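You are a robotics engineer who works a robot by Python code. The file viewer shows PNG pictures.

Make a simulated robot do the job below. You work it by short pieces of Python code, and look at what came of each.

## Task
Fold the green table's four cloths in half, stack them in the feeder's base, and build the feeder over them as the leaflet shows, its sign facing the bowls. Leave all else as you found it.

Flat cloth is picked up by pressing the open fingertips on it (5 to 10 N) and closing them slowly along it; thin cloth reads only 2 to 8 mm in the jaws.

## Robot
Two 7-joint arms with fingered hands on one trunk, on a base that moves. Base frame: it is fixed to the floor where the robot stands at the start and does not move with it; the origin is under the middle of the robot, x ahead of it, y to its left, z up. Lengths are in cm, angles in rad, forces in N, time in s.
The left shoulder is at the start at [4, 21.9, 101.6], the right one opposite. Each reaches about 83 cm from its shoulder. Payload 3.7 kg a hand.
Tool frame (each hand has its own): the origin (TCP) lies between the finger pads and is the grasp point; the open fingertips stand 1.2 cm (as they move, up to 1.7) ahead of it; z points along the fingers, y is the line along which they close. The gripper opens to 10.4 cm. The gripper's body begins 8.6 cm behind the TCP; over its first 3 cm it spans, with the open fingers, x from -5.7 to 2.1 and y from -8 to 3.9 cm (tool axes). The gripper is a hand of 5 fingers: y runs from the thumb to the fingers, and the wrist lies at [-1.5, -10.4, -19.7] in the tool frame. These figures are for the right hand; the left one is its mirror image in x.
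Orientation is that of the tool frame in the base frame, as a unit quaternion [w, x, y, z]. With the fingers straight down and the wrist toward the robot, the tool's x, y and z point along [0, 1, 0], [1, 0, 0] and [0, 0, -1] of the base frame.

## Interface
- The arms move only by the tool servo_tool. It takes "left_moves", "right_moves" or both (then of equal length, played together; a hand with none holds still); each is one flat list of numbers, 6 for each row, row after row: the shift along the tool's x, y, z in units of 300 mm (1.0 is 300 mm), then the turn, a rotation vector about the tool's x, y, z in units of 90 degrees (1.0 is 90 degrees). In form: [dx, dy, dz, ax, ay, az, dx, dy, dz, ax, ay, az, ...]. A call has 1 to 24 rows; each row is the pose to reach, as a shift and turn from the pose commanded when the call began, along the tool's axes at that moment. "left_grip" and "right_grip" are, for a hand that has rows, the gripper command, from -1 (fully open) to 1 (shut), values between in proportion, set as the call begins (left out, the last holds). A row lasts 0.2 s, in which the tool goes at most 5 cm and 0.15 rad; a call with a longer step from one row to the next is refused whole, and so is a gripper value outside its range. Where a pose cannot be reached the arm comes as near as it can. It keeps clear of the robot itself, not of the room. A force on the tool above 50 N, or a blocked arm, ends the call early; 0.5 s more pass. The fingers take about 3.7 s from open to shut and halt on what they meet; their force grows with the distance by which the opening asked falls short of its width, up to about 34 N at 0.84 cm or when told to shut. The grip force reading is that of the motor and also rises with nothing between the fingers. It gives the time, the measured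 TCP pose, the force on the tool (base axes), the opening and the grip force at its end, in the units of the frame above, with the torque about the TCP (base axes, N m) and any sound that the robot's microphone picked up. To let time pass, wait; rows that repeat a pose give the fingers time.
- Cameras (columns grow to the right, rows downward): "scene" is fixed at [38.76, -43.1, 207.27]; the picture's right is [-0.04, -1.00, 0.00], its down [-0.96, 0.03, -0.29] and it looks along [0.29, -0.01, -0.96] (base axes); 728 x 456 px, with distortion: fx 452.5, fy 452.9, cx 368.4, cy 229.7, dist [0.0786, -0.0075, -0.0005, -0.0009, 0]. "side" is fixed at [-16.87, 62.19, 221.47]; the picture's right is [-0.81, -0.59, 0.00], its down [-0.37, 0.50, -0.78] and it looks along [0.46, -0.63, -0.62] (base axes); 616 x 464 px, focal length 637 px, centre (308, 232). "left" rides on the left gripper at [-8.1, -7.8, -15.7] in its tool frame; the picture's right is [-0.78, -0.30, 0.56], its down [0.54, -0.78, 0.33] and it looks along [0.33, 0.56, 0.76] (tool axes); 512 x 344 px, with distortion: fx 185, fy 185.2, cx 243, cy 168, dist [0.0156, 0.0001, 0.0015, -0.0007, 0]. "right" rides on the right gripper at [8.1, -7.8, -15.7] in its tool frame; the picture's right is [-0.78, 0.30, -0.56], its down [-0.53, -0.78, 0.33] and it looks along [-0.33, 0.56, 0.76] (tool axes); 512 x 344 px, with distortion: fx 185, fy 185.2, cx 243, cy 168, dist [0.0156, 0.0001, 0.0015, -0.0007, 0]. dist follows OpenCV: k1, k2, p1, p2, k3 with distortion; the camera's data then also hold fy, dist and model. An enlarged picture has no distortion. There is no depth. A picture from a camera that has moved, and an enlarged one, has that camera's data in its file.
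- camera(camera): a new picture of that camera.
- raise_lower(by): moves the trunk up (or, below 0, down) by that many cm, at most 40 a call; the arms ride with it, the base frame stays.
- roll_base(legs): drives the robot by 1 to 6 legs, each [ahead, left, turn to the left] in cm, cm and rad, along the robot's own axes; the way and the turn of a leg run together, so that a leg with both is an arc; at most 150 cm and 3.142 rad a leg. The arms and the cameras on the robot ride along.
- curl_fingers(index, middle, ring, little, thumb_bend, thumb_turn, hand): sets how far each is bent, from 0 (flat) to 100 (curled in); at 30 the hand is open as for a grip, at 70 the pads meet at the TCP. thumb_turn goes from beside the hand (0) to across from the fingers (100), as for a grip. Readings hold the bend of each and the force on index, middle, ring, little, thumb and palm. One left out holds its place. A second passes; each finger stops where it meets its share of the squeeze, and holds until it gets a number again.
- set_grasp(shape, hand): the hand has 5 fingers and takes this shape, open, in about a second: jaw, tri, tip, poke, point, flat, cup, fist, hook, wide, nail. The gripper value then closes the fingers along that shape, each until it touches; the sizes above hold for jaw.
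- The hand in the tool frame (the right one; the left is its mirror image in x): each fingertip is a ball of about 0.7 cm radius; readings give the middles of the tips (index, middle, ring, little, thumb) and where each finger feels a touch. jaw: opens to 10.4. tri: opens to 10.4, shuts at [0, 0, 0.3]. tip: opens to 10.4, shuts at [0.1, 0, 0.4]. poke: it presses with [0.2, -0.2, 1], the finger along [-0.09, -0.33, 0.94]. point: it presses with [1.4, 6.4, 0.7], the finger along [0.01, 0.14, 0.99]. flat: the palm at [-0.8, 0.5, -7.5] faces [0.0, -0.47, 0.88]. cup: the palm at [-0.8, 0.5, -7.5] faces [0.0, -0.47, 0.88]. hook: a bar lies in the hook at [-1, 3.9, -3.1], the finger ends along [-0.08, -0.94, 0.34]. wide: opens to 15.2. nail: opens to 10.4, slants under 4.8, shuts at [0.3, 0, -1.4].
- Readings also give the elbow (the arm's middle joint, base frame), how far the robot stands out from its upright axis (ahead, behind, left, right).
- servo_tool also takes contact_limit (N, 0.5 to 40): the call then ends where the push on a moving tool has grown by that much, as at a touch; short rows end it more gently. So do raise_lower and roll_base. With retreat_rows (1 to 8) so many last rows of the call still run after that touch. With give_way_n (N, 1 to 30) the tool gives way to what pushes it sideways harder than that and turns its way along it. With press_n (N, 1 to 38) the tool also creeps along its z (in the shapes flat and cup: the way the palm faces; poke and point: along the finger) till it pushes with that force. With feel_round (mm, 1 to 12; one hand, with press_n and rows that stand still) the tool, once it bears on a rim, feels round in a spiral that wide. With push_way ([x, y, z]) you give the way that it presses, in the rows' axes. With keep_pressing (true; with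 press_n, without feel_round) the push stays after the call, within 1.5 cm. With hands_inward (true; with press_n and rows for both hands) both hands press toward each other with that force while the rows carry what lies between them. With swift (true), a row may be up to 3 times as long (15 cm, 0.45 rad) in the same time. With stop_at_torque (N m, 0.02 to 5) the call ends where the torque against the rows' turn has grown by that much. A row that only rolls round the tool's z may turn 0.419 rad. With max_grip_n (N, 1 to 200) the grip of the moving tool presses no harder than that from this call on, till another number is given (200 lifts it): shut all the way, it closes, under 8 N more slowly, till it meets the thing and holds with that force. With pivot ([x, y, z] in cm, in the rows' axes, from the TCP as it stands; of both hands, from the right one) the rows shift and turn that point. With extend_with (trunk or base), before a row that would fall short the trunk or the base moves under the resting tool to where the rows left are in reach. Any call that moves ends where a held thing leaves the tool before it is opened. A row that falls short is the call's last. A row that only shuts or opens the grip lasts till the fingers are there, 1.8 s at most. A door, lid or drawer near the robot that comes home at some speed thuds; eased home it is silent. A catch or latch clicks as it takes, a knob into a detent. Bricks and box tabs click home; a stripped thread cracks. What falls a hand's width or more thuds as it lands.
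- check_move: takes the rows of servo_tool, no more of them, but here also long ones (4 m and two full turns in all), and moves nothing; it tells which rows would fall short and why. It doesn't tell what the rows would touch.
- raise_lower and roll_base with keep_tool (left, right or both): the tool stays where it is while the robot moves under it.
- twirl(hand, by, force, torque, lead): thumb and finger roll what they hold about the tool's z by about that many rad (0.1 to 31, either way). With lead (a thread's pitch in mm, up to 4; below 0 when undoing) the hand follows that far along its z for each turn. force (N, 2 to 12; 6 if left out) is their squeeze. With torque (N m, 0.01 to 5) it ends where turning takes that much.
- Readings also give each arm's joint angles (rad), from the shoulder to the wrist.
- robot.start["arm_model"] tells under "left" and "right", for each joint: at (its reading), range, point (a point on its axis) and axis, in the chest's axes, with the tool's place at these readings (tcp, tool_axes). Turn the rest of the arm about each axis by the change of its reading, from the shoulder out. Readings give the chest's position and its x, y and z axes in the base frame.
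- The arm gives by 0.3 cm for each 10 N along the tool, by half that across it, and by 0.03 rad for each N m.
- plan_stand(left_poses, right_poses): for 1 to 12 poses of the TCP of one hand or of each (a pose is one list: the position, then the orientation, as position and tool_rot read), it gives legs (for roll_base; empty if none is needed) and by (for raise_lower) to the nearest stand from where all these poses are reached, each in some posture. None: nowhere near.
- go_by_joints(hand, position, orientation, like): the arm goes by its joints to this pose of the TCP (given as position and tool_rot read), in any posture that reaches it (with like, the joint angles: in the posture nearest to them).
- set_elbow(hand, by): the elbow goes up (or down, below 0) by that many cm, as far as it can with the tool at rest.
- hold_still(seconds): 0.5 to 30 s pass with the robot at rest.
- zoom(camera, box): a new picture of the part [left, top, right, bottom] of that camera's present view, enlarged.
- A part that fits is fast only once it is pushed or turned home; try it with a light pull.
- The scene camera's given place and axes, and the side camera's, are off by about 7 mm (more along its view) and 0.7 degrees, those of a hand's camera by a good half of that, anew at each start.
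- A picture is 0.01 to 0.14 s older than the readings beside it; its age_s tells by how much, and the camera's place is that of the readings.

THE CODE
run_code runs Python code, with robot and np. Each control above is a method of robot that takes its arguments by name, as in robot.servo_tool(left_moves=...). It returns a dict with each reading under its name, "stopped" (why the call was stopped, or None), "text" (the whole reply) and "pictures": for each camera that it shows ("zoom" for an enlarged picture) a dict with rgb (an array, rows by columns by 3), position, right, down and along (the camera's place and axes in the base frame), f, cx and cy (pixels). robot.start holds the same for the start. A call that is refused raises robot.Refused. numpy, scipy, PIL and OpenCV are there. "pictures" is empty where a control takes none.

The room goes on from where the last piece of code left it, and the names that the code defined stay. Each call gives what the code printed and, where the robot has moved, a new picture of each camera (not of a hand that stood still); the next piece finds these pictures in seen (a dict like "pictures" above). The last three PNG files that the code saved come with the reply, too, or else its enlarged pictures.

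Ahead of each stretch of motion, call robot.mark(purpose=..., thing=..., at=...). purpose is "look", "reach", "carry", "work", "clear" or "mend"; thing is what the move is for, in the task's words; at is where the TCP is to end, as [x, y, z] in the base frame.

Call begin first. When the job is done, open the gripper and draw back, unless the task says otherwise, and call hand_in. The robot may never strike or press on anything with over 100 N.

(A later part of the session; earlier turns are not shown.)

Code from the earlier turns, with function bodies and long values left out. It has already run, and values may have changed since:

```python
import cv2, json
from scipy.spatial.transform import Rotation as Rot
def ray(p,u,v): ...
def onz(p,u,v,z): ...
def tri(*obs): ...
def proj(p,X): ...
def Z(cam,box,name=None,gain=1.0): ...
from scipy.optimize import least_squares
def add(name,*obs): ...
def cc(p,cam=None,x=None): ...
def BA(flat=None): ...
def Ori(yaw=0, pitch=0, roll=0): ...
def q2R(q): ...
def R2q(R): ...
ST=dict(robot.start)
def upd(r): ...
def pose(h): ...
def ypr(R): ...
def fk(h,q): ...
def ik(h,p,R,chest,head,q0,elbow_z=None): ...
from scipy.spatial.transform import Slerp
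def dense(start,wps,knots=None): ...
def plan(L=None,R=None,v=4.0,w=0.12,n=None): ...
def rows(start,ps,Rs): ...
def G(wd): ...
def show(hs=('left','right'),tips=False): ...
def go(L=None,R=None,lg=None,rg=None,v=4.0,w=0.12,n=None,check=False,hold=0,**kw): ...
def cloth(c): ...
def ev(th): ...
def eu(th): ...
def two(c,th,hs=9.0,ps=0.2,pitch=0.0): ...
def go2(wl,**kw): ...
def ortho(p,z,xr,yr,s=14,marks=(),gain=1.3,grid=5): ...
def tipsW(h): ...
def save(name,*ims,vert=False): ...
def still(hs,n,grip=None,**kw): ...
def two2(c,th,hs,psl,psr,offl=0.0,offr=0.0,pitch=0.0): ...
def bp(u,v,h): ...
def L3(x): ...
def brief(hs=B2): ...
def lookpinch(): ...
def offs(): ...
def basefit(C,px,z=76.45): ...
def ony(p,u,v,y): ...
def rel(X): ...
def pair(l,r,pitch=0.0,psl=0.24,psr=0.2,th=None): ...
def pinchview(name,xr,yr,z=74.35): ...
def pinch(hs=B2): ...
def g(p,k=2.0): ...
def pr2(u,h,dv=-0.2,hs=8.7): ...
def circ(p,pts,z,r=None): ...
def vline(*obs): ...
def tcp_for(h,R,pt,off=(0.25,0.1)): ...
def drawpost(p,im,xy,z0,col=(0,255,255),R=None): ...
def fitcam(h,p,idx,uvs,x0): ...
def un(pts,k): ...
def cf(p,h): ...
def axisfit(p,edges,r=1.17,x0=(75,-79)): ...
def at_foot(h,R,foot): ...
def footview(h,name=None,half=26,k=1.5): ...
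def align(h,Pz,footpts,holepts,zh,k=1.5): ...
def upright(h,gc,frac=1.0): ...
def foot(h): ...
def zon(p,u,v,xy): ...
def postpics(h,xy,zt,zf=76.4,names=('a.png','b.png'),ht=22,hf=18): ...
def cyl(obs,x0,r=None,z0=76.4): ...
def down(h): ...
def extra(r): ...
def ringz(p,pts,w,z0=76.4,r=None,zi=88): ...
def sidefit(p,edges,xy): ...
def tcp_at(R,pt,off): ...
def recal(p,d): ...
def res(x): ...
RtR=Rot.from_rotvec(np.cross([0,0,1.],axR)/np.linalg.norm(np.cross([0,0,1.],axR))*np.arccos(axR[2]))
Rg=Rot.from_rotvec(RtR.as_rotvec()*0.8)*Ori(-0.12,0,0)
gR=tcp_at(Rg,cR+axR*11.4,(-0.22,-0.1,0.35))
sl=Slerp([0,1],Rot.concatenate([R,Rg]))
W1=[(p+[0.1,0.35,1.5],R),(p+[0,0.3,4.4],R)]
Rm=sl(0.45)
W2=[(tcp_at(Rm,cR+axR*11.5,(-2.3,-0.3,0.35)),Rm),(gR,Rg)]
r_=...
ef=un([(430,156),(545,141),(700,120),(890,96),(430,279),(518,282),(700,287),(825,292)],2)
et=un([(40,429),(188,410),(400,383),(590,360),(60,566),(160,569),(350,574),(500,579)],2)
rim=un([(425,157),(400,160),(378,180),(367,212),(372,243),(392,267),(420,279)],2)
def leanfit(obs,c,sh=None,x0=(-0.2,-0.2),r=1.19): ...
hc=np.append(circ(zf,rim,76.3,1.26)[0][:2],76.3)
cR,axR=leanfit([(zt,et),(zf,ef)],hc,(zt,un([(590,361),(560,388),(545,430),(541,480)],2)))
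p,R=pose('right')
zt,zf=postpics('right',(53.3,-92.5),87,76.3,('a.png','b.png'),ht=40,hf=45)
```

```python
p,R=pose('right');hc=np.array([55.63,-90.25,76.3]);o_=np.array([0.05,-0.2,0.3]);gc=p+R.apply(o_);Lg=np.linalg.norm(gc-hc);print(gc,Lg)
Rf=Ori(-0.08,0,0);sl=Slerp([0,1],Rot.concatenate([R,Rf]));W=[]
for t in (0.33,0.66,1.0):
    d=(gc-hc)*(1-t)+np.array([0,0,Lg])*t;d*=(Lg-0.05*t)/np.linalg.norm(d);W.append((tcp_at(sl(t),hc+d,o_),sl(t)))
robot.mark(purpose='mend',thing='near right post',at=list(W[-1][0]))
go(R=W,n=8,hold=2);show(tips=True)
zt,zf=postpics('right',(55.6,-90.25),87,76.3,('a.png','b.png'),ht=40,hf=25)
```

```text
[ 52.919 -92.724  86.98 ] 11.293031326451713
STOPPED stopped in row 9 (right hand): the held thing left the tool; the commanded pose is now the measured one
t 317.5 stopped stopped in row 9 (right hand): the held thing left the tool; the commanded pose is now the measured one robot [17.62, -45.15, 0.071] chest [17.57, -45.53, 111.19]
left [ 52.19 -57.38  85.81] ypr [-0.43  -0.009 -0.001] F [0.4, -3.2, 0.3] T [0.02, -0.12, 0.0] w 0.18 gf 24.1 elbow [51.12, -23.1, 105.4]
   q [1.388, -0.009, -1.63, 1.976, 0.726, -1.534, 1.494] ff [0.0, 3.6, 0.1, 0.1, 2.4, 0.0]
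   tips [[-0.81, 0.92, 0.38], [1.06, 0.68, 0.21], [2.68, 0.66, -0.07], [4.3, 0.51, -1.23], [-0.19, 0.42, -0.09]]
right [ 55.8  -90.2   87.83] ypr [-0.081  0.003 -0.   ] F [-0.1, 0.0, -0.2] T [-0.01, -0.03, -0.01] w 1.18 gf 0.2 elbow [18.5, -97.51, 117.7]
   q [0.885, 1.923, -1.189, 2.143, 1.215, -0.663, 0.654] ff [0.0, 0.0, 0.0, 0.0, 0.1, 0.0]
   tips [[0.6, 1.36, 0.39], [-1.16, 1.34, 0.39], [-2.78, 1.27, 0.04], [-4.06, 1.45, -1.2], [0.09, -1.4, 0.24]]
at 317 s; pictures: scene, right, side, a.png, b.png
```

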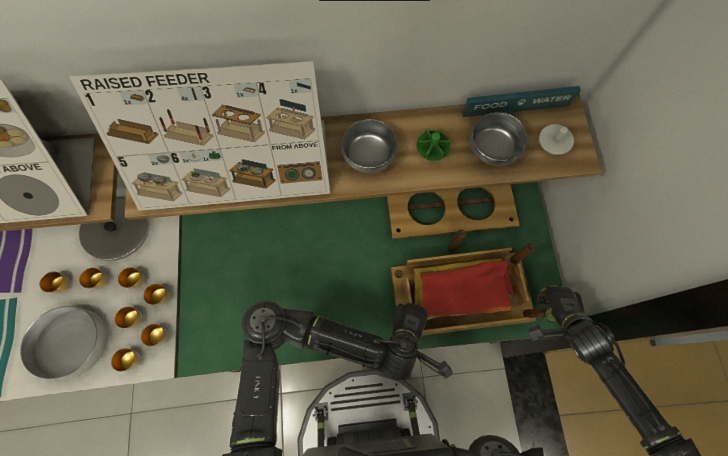

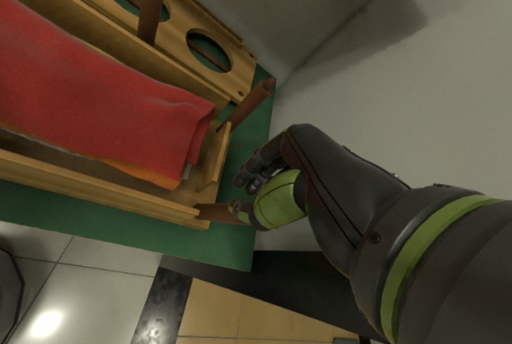

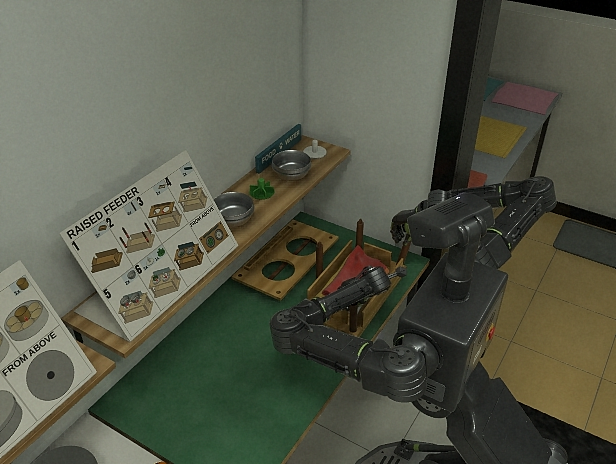

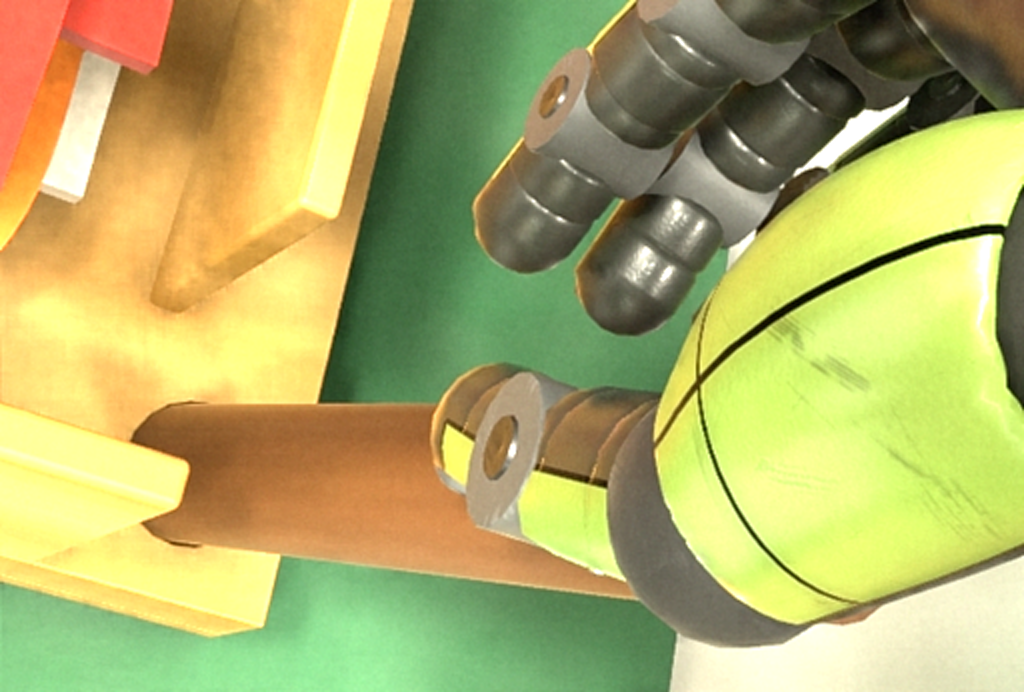

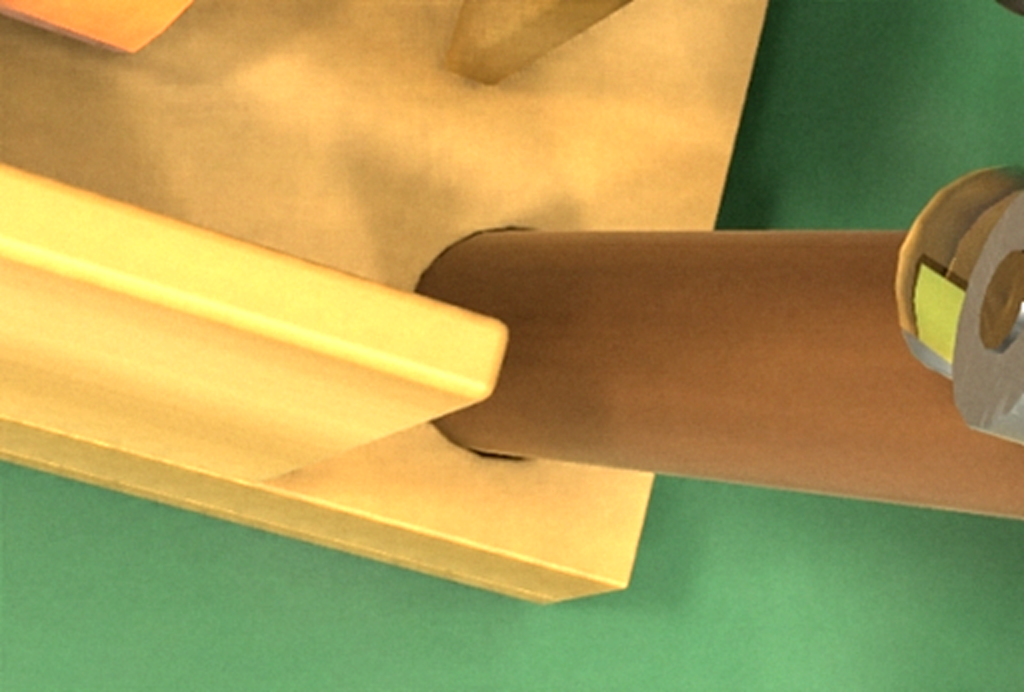

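```python
ef=un([(540,231),(715,231),(900,231),(535,459),(655,473),(850,497),(1020,518)],2)
et=un([(210,404),(320,404),(435,405),(200,545),(280,555),(450,575),(635,599)],2)
rim=un([(530,229),(500,227),(465,236),(436,258),(415,290),(432,424),(455,445),(485,457),(520,460)],2);c_=circ(zf,rim,76.3,1.26);print(c_)
hc=np.append(c_[0][:2],76.3)
cR,axR=leanfit([(zt,et),(zf,ef)],hc)
p,R=pose('right')
for t in (11.4,14.5,16.1):print(R.inv().apply(cR+axR*t-p))
print(ST['right_bend'],ST['left_bend'])
```

```text
(array([ 55.65 , -90.246,   1.2  ]), np.float64(0.01668529691557885))
lean [-0.109 -0.212] off [-0.001  0.003] shoulder t 14.0 res 0.013
[-2.501 -1.165  0.446]
[-3.166 -1.45  -2.569]
[-3.51  -1.597 -4.124]
[65.0, 65.0, 65.0, 66.0, 65.0, 100.0] [68.0, 71.0, 71.0, 71.0, 75.0, 100.0]
at 317 s; pictures: none, as the robot has not moved
```

```python
robot.mark(purpose='mend',thing='near right post',at=[54.4,-92.1,87.6])
Rg=Ori(-0.08,-0.04,0.1);gcP=cR+axR*11.3
sl=Slerp([0,1],Rot.concatenate([R,Rg]))
go(R=[(tcp_at(sl(0.3),gcP,(-2.35,-0.1,0.35)),sl(0.3)),(tcp_at(Rg,gcP,(-0.55,0.05,0.35)),Rg)],n=6,rg=G(4.6),max_grip_n=10)
r_=upd(robot.curl_fingers(hand='right',index=70,middle=70,ring=80,thumb_bend=70));show(('right',),True);print(ST['right_bend'])
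zt,zf=postpics('right',(54.4,-92.25),87,76.3,('a.png','b.png'),ht=40,hf=35)
```

```text
t 320.4 stopped None robot [17.62, -45.15, 0.071] chest [17.55, -45.57, 111.19]
right [ 54.38 -92.16  87.69] ypr [-0.08  -0.041  0.104] F [-0.6, 0.7, 0.0] T [-0.03, -0.02, -0.05] w 1.79 gf 5.0 elbow [16.32, -96.7, 119.28]
   q [0.878, 2.016, -1.285, 2.084, 1.475, -0.445, 0.41] ff [2.2, 2.6, 0.1, 0.0, 5.6, 0.0]
   tips [[0.81, 2.4, 0.6], [-1.19, 2.19, 0.83], [-2.81, 1.0, -0.49], [-4.27, 3.2, -1.2], [0.17, -0.77, 0.33]]
[55.0, 56.0, 70.0, 52.0, 69.0, 100.0]
at 320 s; pictures: scene, right, side, a.png, b.png
```

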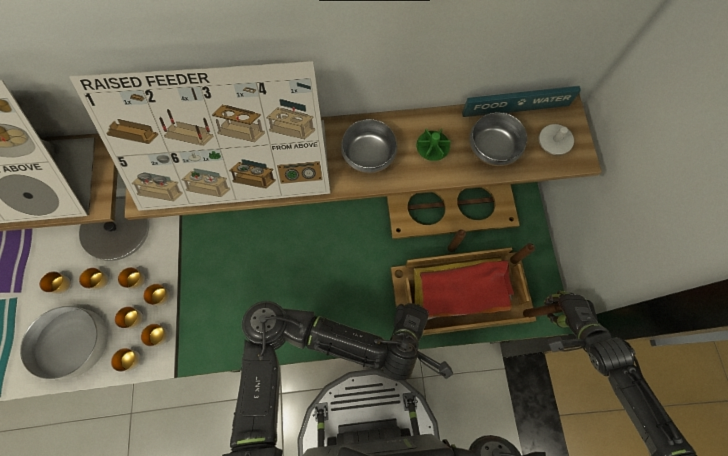

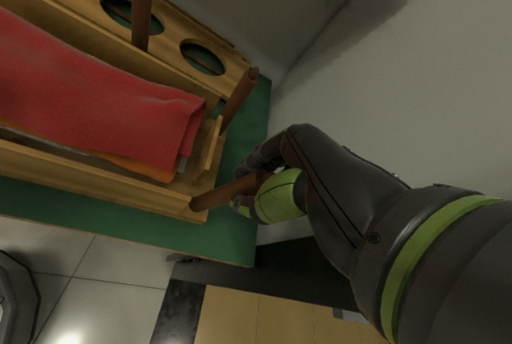

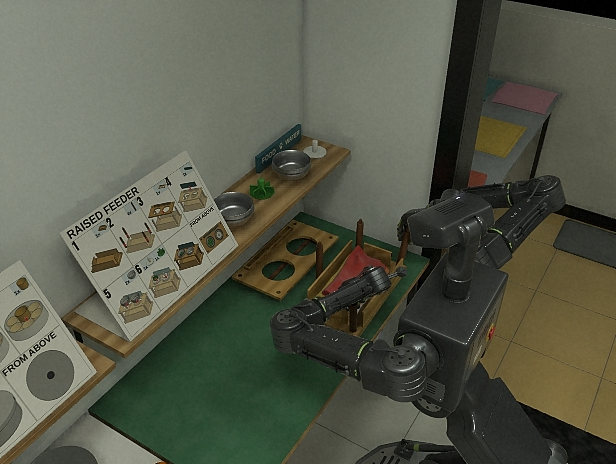

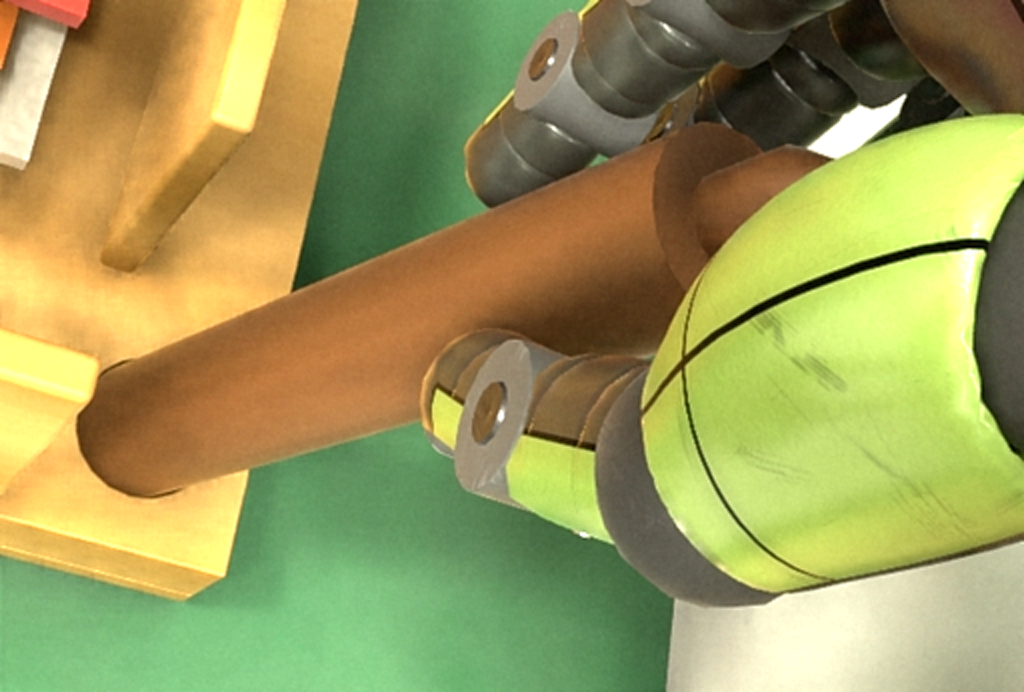

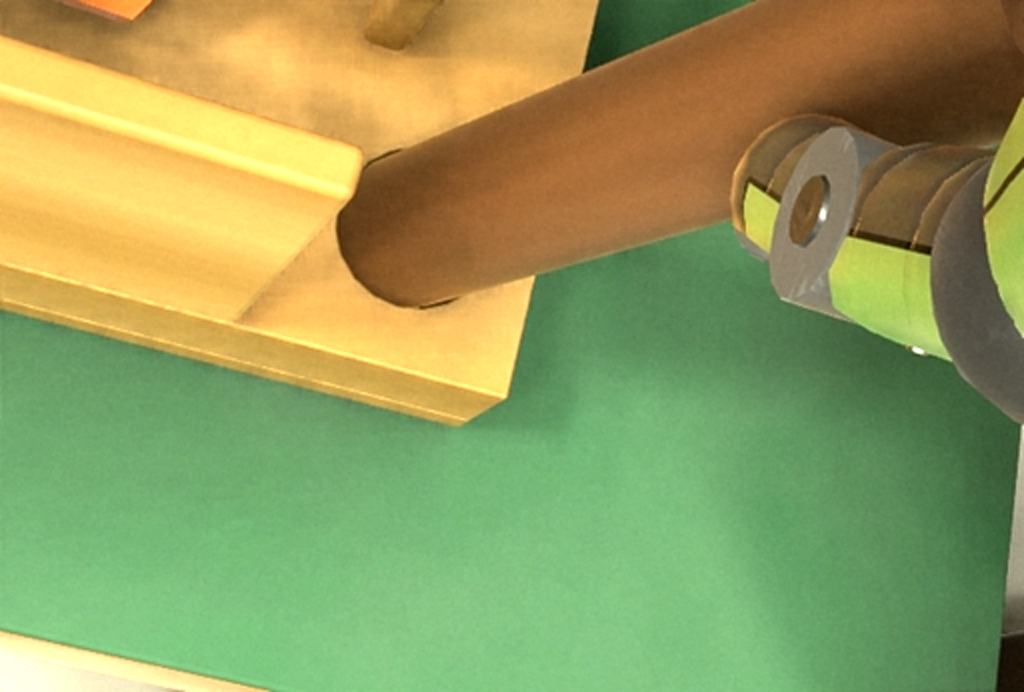

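```python
r_=upd(robot.curl_fingers(hand='right',ring=84));show(('right',),True);print(ST['right_bend'])
p,R=pose('right');hc=np.array([55.65,-90.25,76.3]);o_=np.array([-0.25,0.8,0.45]);gc=p+R.apply(o_);Lg=np.linalg.norm(gc-hc);print(gc,Lg)
Rf=Ori(-0.08,0,0);sl=Slerp([0,1],Rot.concatenate([R,Rf]));W=[]
for t in (0.33,0.66,1.0):
    d=(gc-hc)*(1-t)+np.array([0,0,Lg])*t;d*=(Lg-0.1*t)/np.linalg.norm(d);W.append((tcp_at(sl(t),hc+d,o_),sl(t)))
go(R=W,n=8,hold=2);show(('right',),tips=True)
zt,zf=postpics('right',(55.6,-90.25),87,76.3,('a.png','b.png'),ht=40,hf=25)
```

```text
t 321.8 stopped None robot [17.62, -45.15, 0.071] chest [17.56, -45.57, 111.19]
right [ 54.37 -92.18  87.74] ypr [-0.083 -0.041  0.104] F [0.6, 0.2, 1.0] T [-0.02, 0.0, -0.05] w 1.79 gf 6.0 elbow [16.32, -96.7, 119.28]
   q [0.878, 2.016, -1.283, 2.084, 1.475, -0.445, 0.41] ff [2.2, 4.3, 0.0, 0.1, 5.7, 0.1]
   tips [[0.79, 2.54, 0.64], [-1.21, 2.23, 0.67], [-2.59, -0.56, -1.51], [-4.19, 3.29, -1.3], [0.11, -0.71, 0.3]]
[54.0, 56.0, 77.0, 52.0, 73.0, 100.0]
[ 55.169 -92.449  87.3  ] 11.227760657135875
t 323.9 stopped None robot [17.62, -45.15, 0.071] chest [17.55, -45.57, 111.19]
right [ 54.83 -89.93  87.92] ypr [-0.081 -0.003  0.   ] F [0.1, -1.3, 2.8] T [-0.06, -0.07, -0.04] w 1.78 gf 6.7 elbow [17.68, -97.3, 118.49]
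   q [0.873, 1.96, -1.197, 2.182, 1.189, -0.634, 0.686] ff [1.8, 5.4, 0.0, 0.1, 6.1, 0.0]
   tips [[0.77, 2.39, 0.66], [-1.21, 2.23, 0.67], [-2.59, -0.56, -1.51], [-4.19, 3.29, -1.3], [0.12, -0.7, 0.29]]
at 324 s; pictures: scene, right, side, a.png, b.png
```

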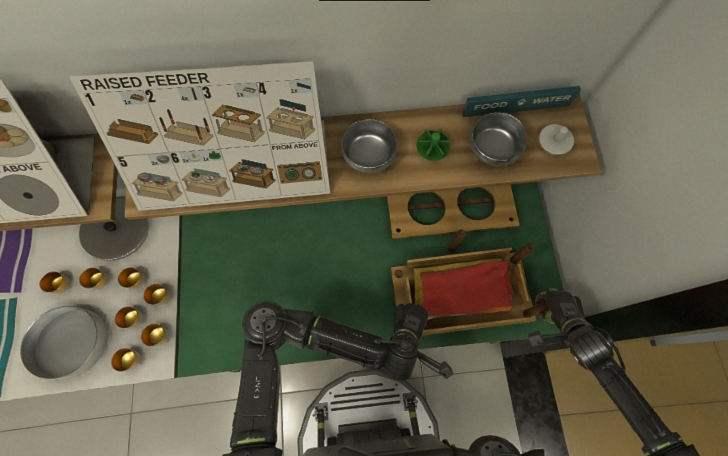

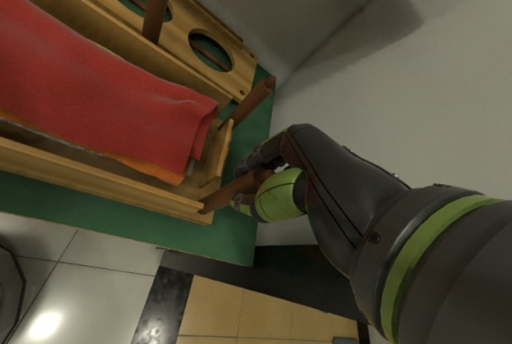

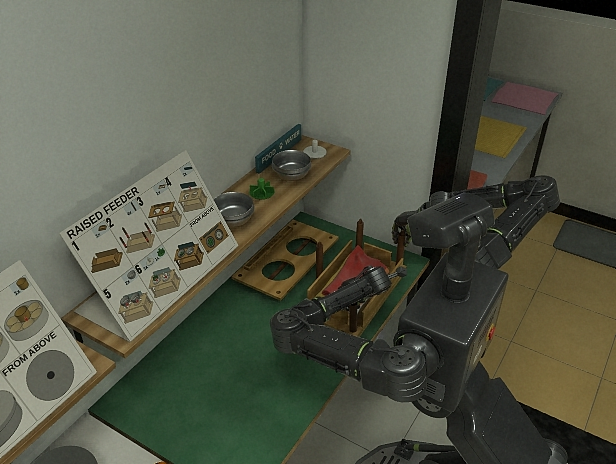

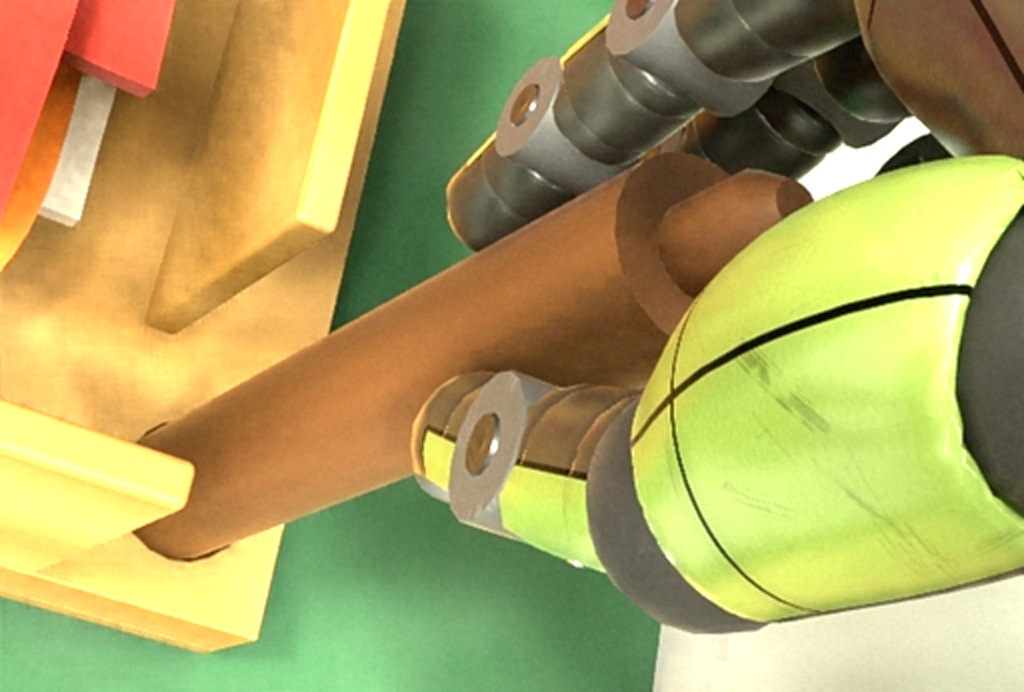

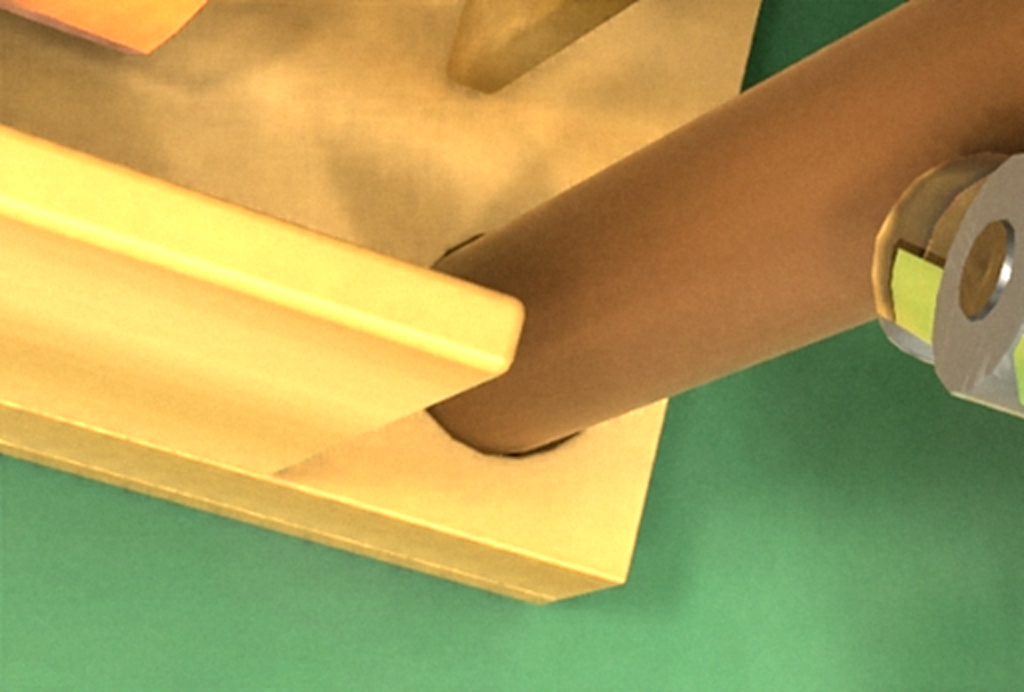

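```python
robot.mark(purpose='work',thing='near right post into its hole',at=[54.9,-89.9,83.7])
o_=np.array([-0.3,0.8,0.45]);Rf=Ori(-0.1,0.04,0)
r_=go(R=[(tcp_at(Rf,(55.65,-90.25,84.6),o_),Rf)],n=7,hold=1);show(('right',),True)
if not r_['stopped']:
    r_=still(('right',),9,press_n=27,push_way=down('right'));show(('right',),True)
zt,zf=postpics('right',(55.6,-90.25),86,76.3,('a.png','b.png'),ht=45,hf=30)
zs=Z('side',[375,205,425,280]);save('c.png',cv2.resize(g(zs,2.3),None,fx=2,fy=2,interpolation=cv2.INTER_CUBIC))
```

```text
t 325.6 stopped None robot [17.62, -45.15, 0.069] chest [17.52, -45.53, 111.19]
right [ 54.96 -89.82  85.31] ypr [-0.098  0.037 -0.005] F [-0.6, -0.8, 5.7] T [-0.05, -0.06, -0.02] w 1.74 gf 7.4 elbow [19.3, -97.69, 117.29]
   q [0.846, 1.897, -1.227, 2.152, 1.117, -0.654, 0.749] ff [1.8, 5.5, 0.1, 0.1, 6.9, 0.1]
   tips [[0.77, 2.39, 0.66], [-1.21, 2.23, 0.67], [-2.59, -0.56, -1.51], [-4.19, 3.29, -1.3], [-0.04, -0.81, 0.32]]
t 327.9 stopped None robot [17.62, -45.15, 0.069] chest [17.37, -45.41, 111.2]
right [ 54.84 -89.85  82.37] ypr [-0.098  0.032 -0.009] F [-3.3, -1.5, 17.2] T [-0.1, -0.09, -0.03] w 1.9 gf 15.1 elbow [20.4, -97.99, 116.41]
   q [0.827, 1.852, -1.304, 2.126, 0.977, -0.595, 0.843] ff [4.1, 2.2, 0.0, 0.0, 6.3, 16.8]
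   tips [[0.79, 1.99, 0.73], [-1.15, 1.97, 0.73], [-2.55, -1.44, -2.75], [-4.19, 3.29, -1.3], [-0.32, -1.18, 0.39]]
at 328 s; pictures: scene, right, side, a.png, b.png, c.png
```

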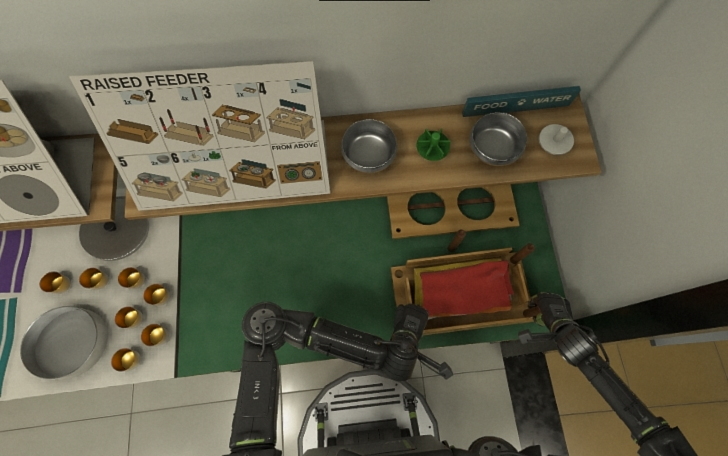

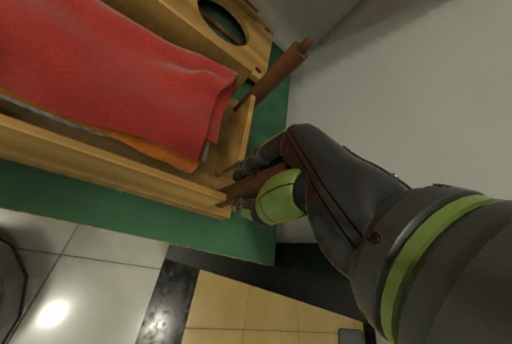

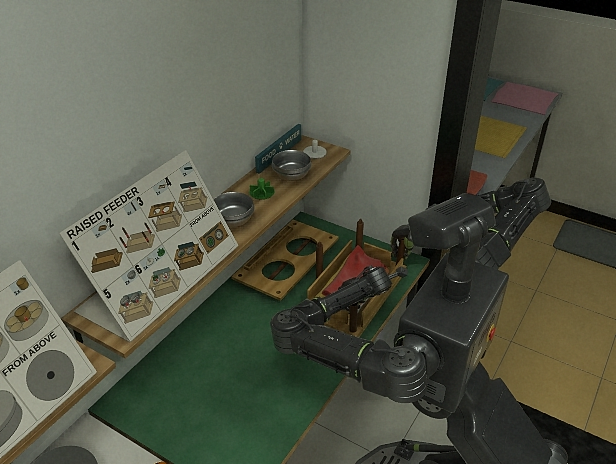

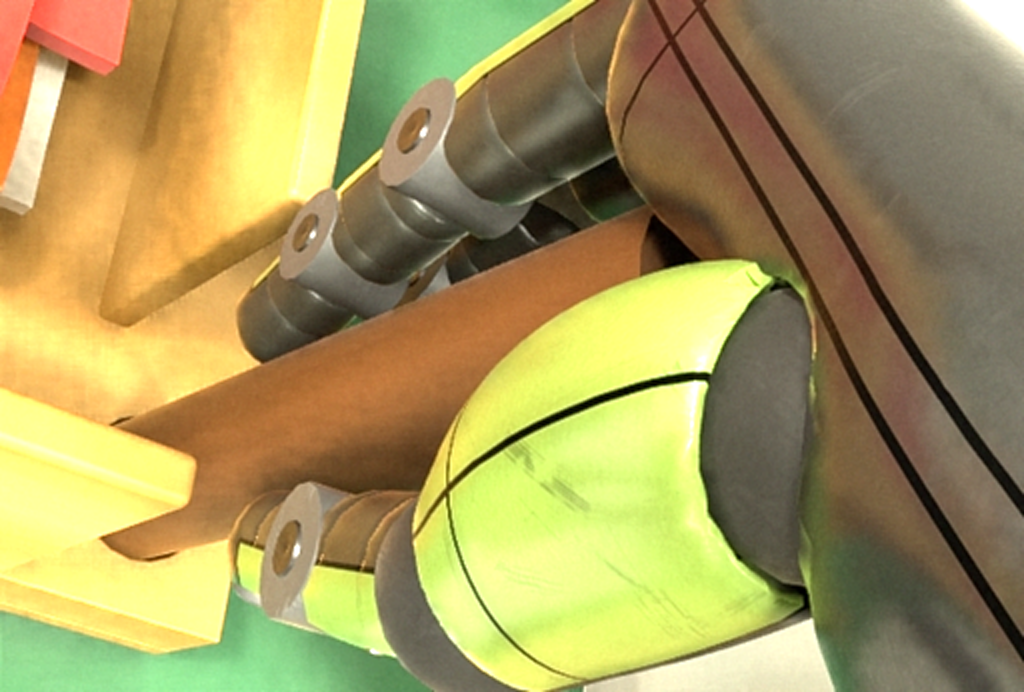

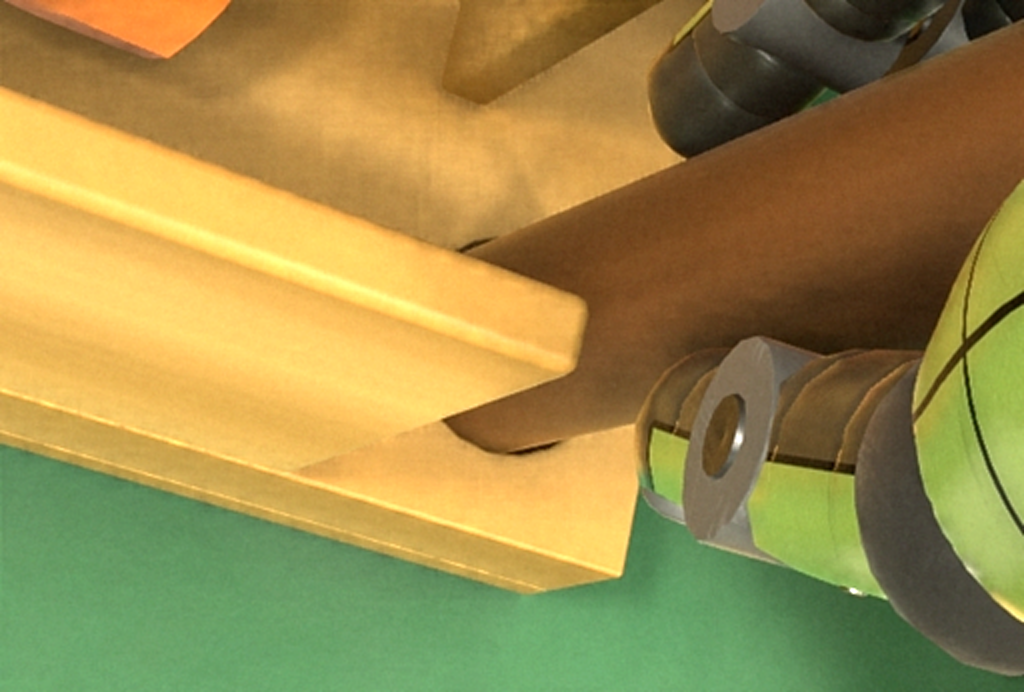

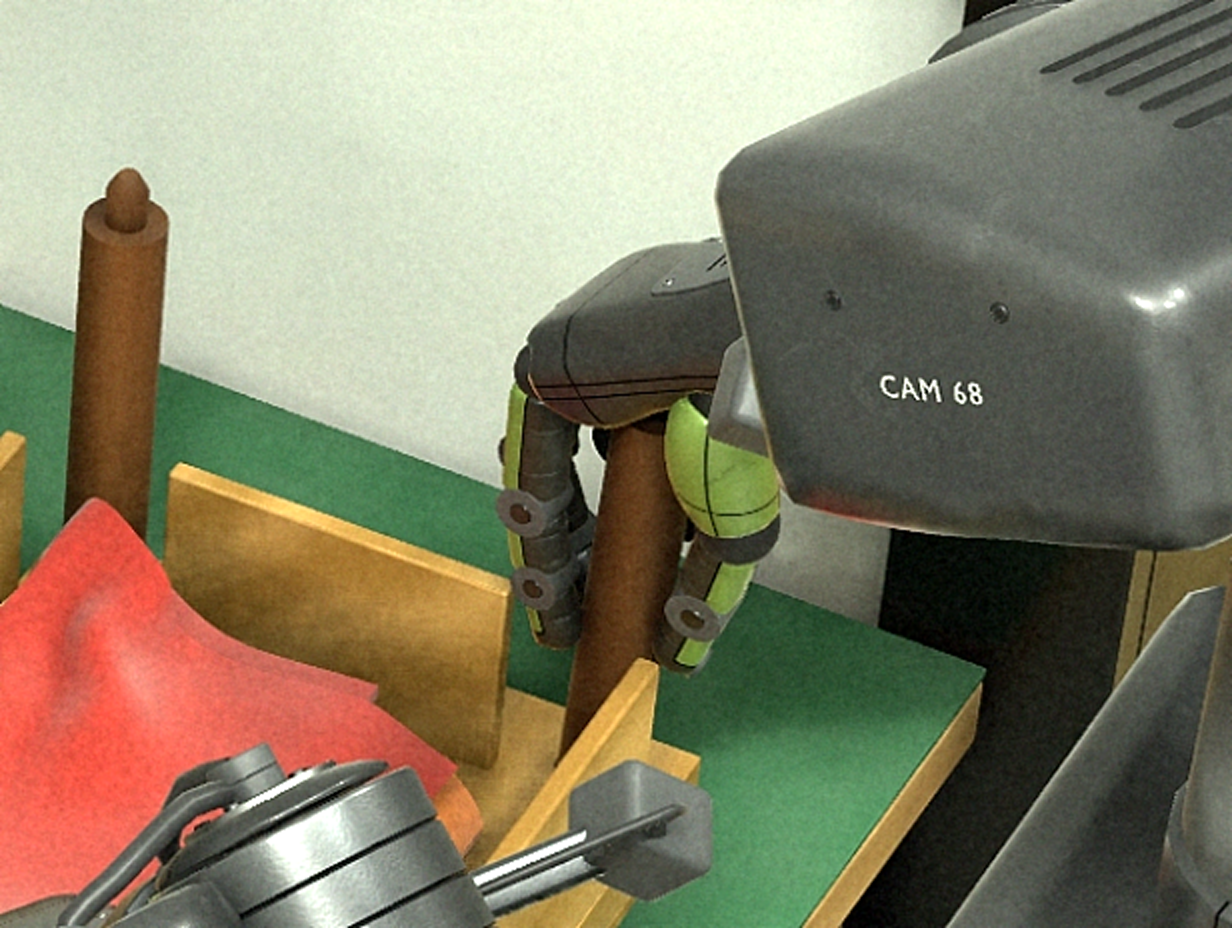

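```python
d=pose('right')[1].inv().apply([0.55,0.0,0])/30
mv=np.concatenate([np.append(d*min(1,(i+1)/4),[0,0,0]) for i in range(8)])
r_=upd(robot.servo_tool(right_moves=[float(x) for x in mv],press_n=30,push_way=down('right')));show(('right',),True)
zt,zf=postpics('right',(55.6,-90.25),86,76.3,('a.png','b.png'),ht=45,hf=30)
zs=Z('side',[375,205,425,280]);save('c.png',cv2.resize(g(zs,2.3),None,fx=2,fy=2,interpolation=cv2.INTER_CUBIC))
```

```text
t 329.7 stopped None robot [17.61, -45.15, 0.069] chest [17.15, -45.32, 111.23]
right [ 55.35 -89.93  82.17] ypr [-0.098  0.021 -0.005] F [-10.5, -3.7, 30.1] T [0.05, -0.31, 0.0] w 1.74 gf 29.2 elbow [20.9, -98.11, 115.99]
   q [0.827, 1.834, -1.307, 2.105, 0.963, -0.585, 0.852] ff [19.9, 2.3, 0.1, 0.0, 7.6, 28.0]
   tips [[0.75, 1.49, 0.61], [-1.1, 1.65, 0.6], [-2.53, -1.57, -2.86], [-4.19, 3.29, -1.3], [-0.25, -1.6, 0.53]]
at 330 s; pictures: scene, right, side, a.png, b.png, c.png
```

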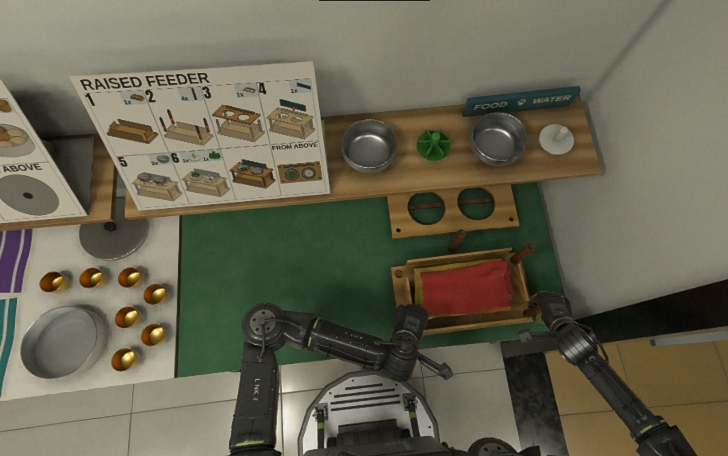

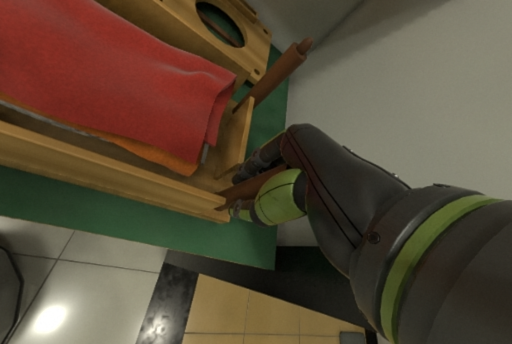

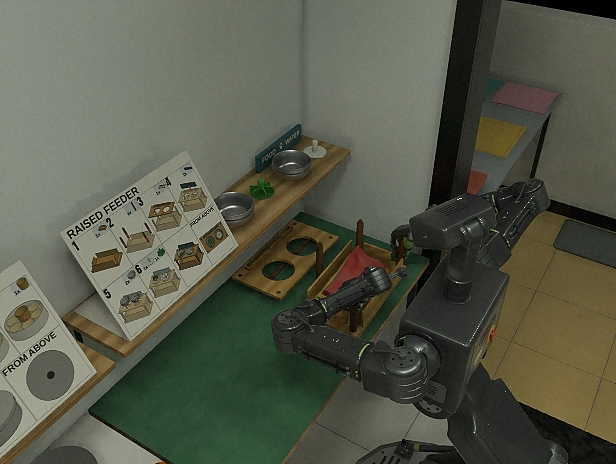

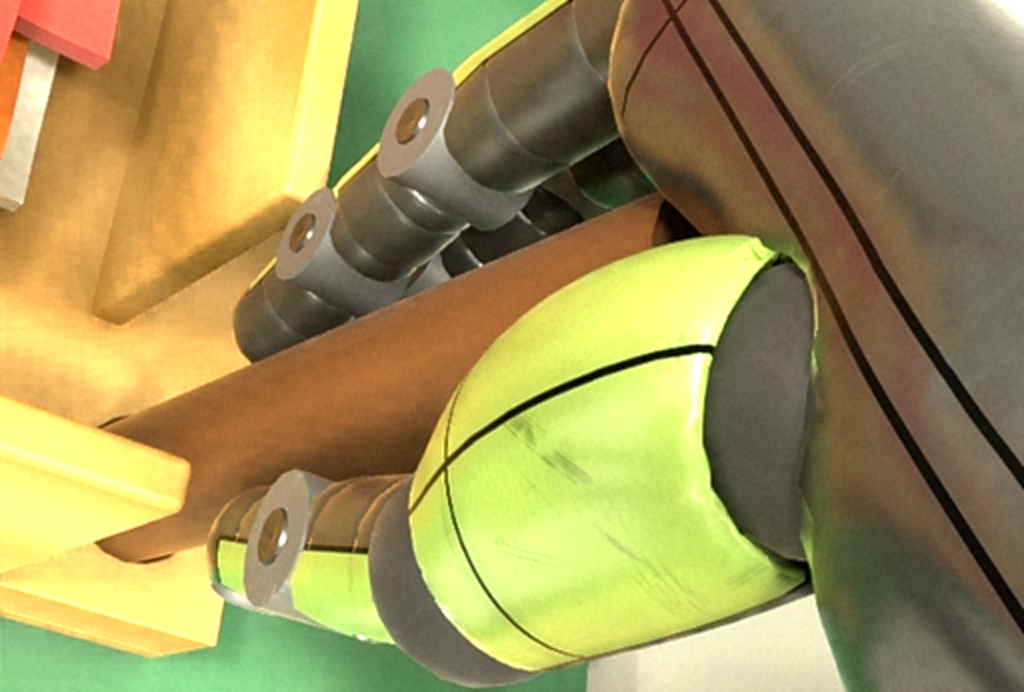

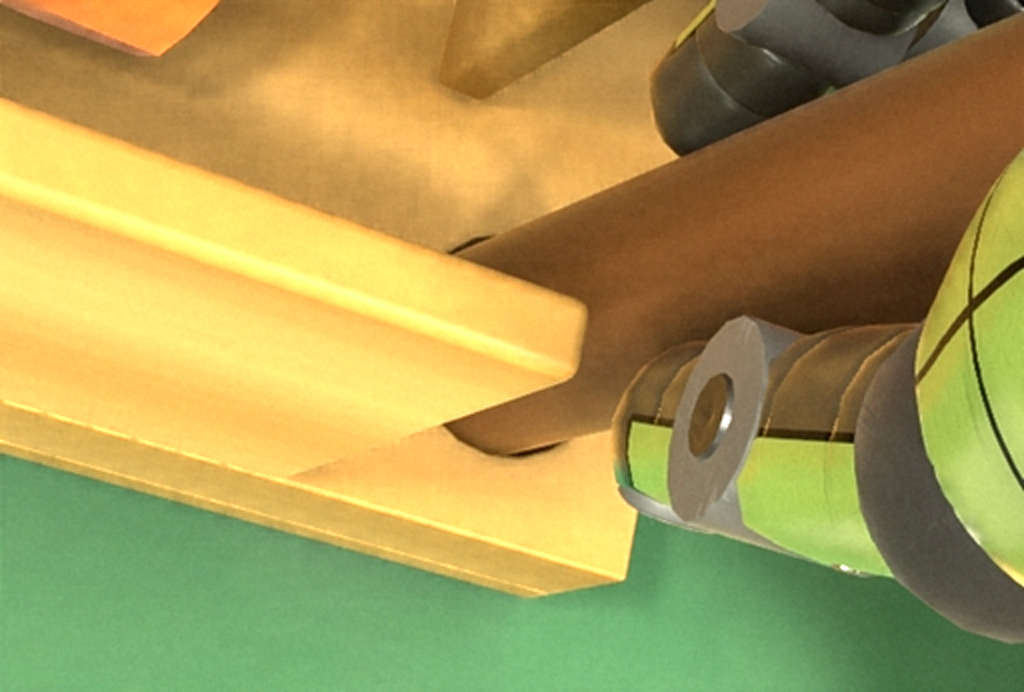

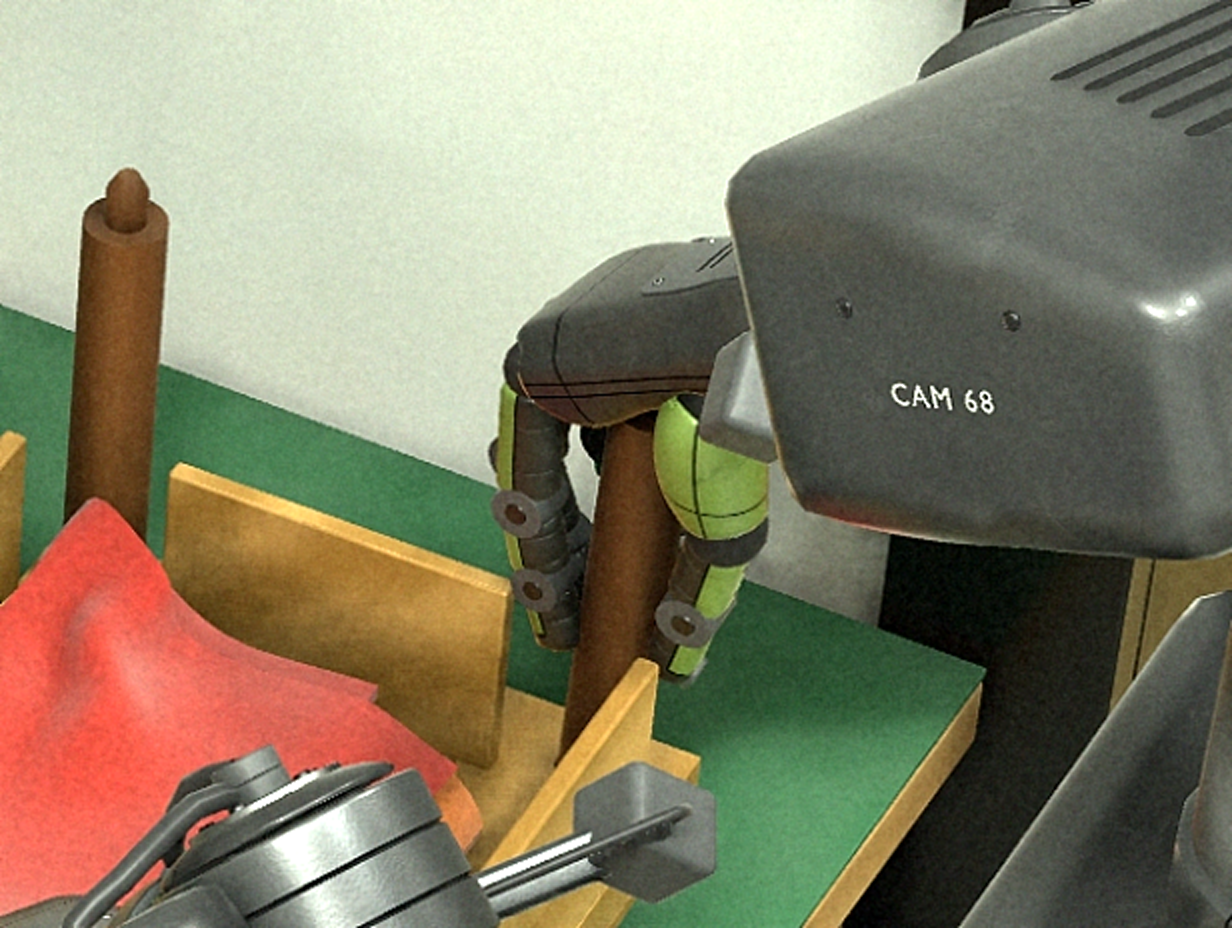

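```python
robot.mark(purpose='clear',thing='near posts',at=[55.4,-90.0,87.3])
p,R=pose('right')
go(R=[(p+[-0.65,0,0.5],R),(p+[-0.7,0,1.5],R)],n=4);show(('right',),True)
r_=upd(robot.curl_fingers(hand='right',thumb_bend=55,ring=60));show(('right',),True)
p,R=pose('right');pL,RL=pose('left')
go(R=[(p+[0,0,2.0],R)],L=[(pL+RL.apply([-0.3,0,0]),RL)],n=4,lg=G(5.0))
p,R=pose('right');pL,RL=pose('left')
Rf=Ori(-0.1,0,0);RLf=Ori(-0.43,0,0)
go(R=[(tcp_at(Rf,(55.6,-90.25,86.9),(-0.1,0,0.35)),Rf)],L=[(tcp_at(RLf,(52.1,-56.5,87.3),(0.1,0,0.35)),RLf)],n=5,rg=G(5.0),hold=2);show(tips=True)
zt,zf=postpics('right',(55.6,-90.25),85,76.3,('a.png','x.png'),ht=42,hf=30)
zl_t,zl_f=postpics('left',(52.2,-56.7),85,76.8,('b.png','x.png'),ht=42,hf=30)
zs=Z('side',[335,205,425,345]);save('c.png',cv2.resize(g(zs,2.3),None,fx=2,fy=2,interpolation=cv2.INTER_CUBIC))
import os;os.remove('x.png')
```

```text
t 331.0 stopped None robot [17.63, -45.15, 0.071] chest [17.56, -45.55, 111.19]
right [ 54.77 -89.87  82.33] ypr [-0.098  0.039 -0.008] F [1.6, -1.8, 1.4] T [-0.1, -0.04, -0.01] w 1.89 gf 10.2 elbow [20.41, -97.99, 116.5]
   q [0.82, 1.859, -1.297, 2.133, 0.986, -0.6, 0.84] ff [2.2, 5.1, 0.0, 0.0, 5.6, 6.6]
   tips [[0.76, 2.0, 0.7], [-1.09, 1.87, 0.76], [-2.53, -1.57, -2.86], [-4.19, 3.29, -1.3], [-0.02, -1.39, 0.41]]
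t 332.0 stopped None robot [17.62, -45.15, 0.071] chest [17.57, -45.55, 111.2]
right [ 54.8  -89.86  82.31] ypr [-0.096  0.039 -0.005] F [2.6, -1.3, 1.3] T [-0.05, -0.07, 0.0] w 3.65 gf 1.7 elbow [20.41, -97.99, 116.5]
   q [0.82, 1.857, -1.297, 2.131, 0.988, -0.597, 0.838] ff [0.5, 3.1, 0.1, 0.0, 0.1, 0.6]
   tips [[0.82, 1.96, 0.7], [-1.09, 1.81, 0.57], [-2.65, -0.57, -1.75], [-4.19, 3.29, -1.3], [-0.3, -3.08, 0.43]]
STOPPED stopped in row 3 (right hand): the held thing left the tool; the commanded pose is now the measured one
t 335.3 stopped None robot [17.62, -45.15, 0.071] chest [17.56, -45.46, 111.21]
left [ 52.07 -56.63  87.58] ypr [-0.428 -0.006 -0.002] F [-0.6, 0.5, 0.0] T [-0.06, -0.08, -0.01] w 4.99 gf 0.0 elbow [51.29, -22.51, 106.2]
   q [1.412, 0.01, -1.588, 2.007, 0.766, -1.562, 1.484] ff [0.0, 0.1, 0.0, 0.1, 0.1, 0.0]
   tips [[-0.62, 3.19, 0.38], [1.04, 3.2, 0.45], [2.8, 3.29, -0.09], [4.18, 3.42, -1.21], [-0.03, -3.33, 0.26]]
right [ 55.61 -90.22  87.21] ypr [-0.095  0.001  0.001] F [-0.2, -0.1, -0.4] T [0.02, -0.07, 0.0] w 4.86 gf 0.0 elbow [18.71, -97.52, 118.1]
   q [0.834, 1.929, -1.176, 2.149, 1.171, -0.632, 0.712] ff [0.1, 0.0, 0.0, 0.1, 0.0, 0.0]
   tips [[0.63, 3.14, 0.42], [-1.16, 3.2, 0.37], [-2.84, 3.26, -0.01], [-4.27, 3.43, -1.18], [0.04, -3.3, 0.31]]
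at 335 s; pictures: scene, right, left, side, a.png, b.png, c.png
```

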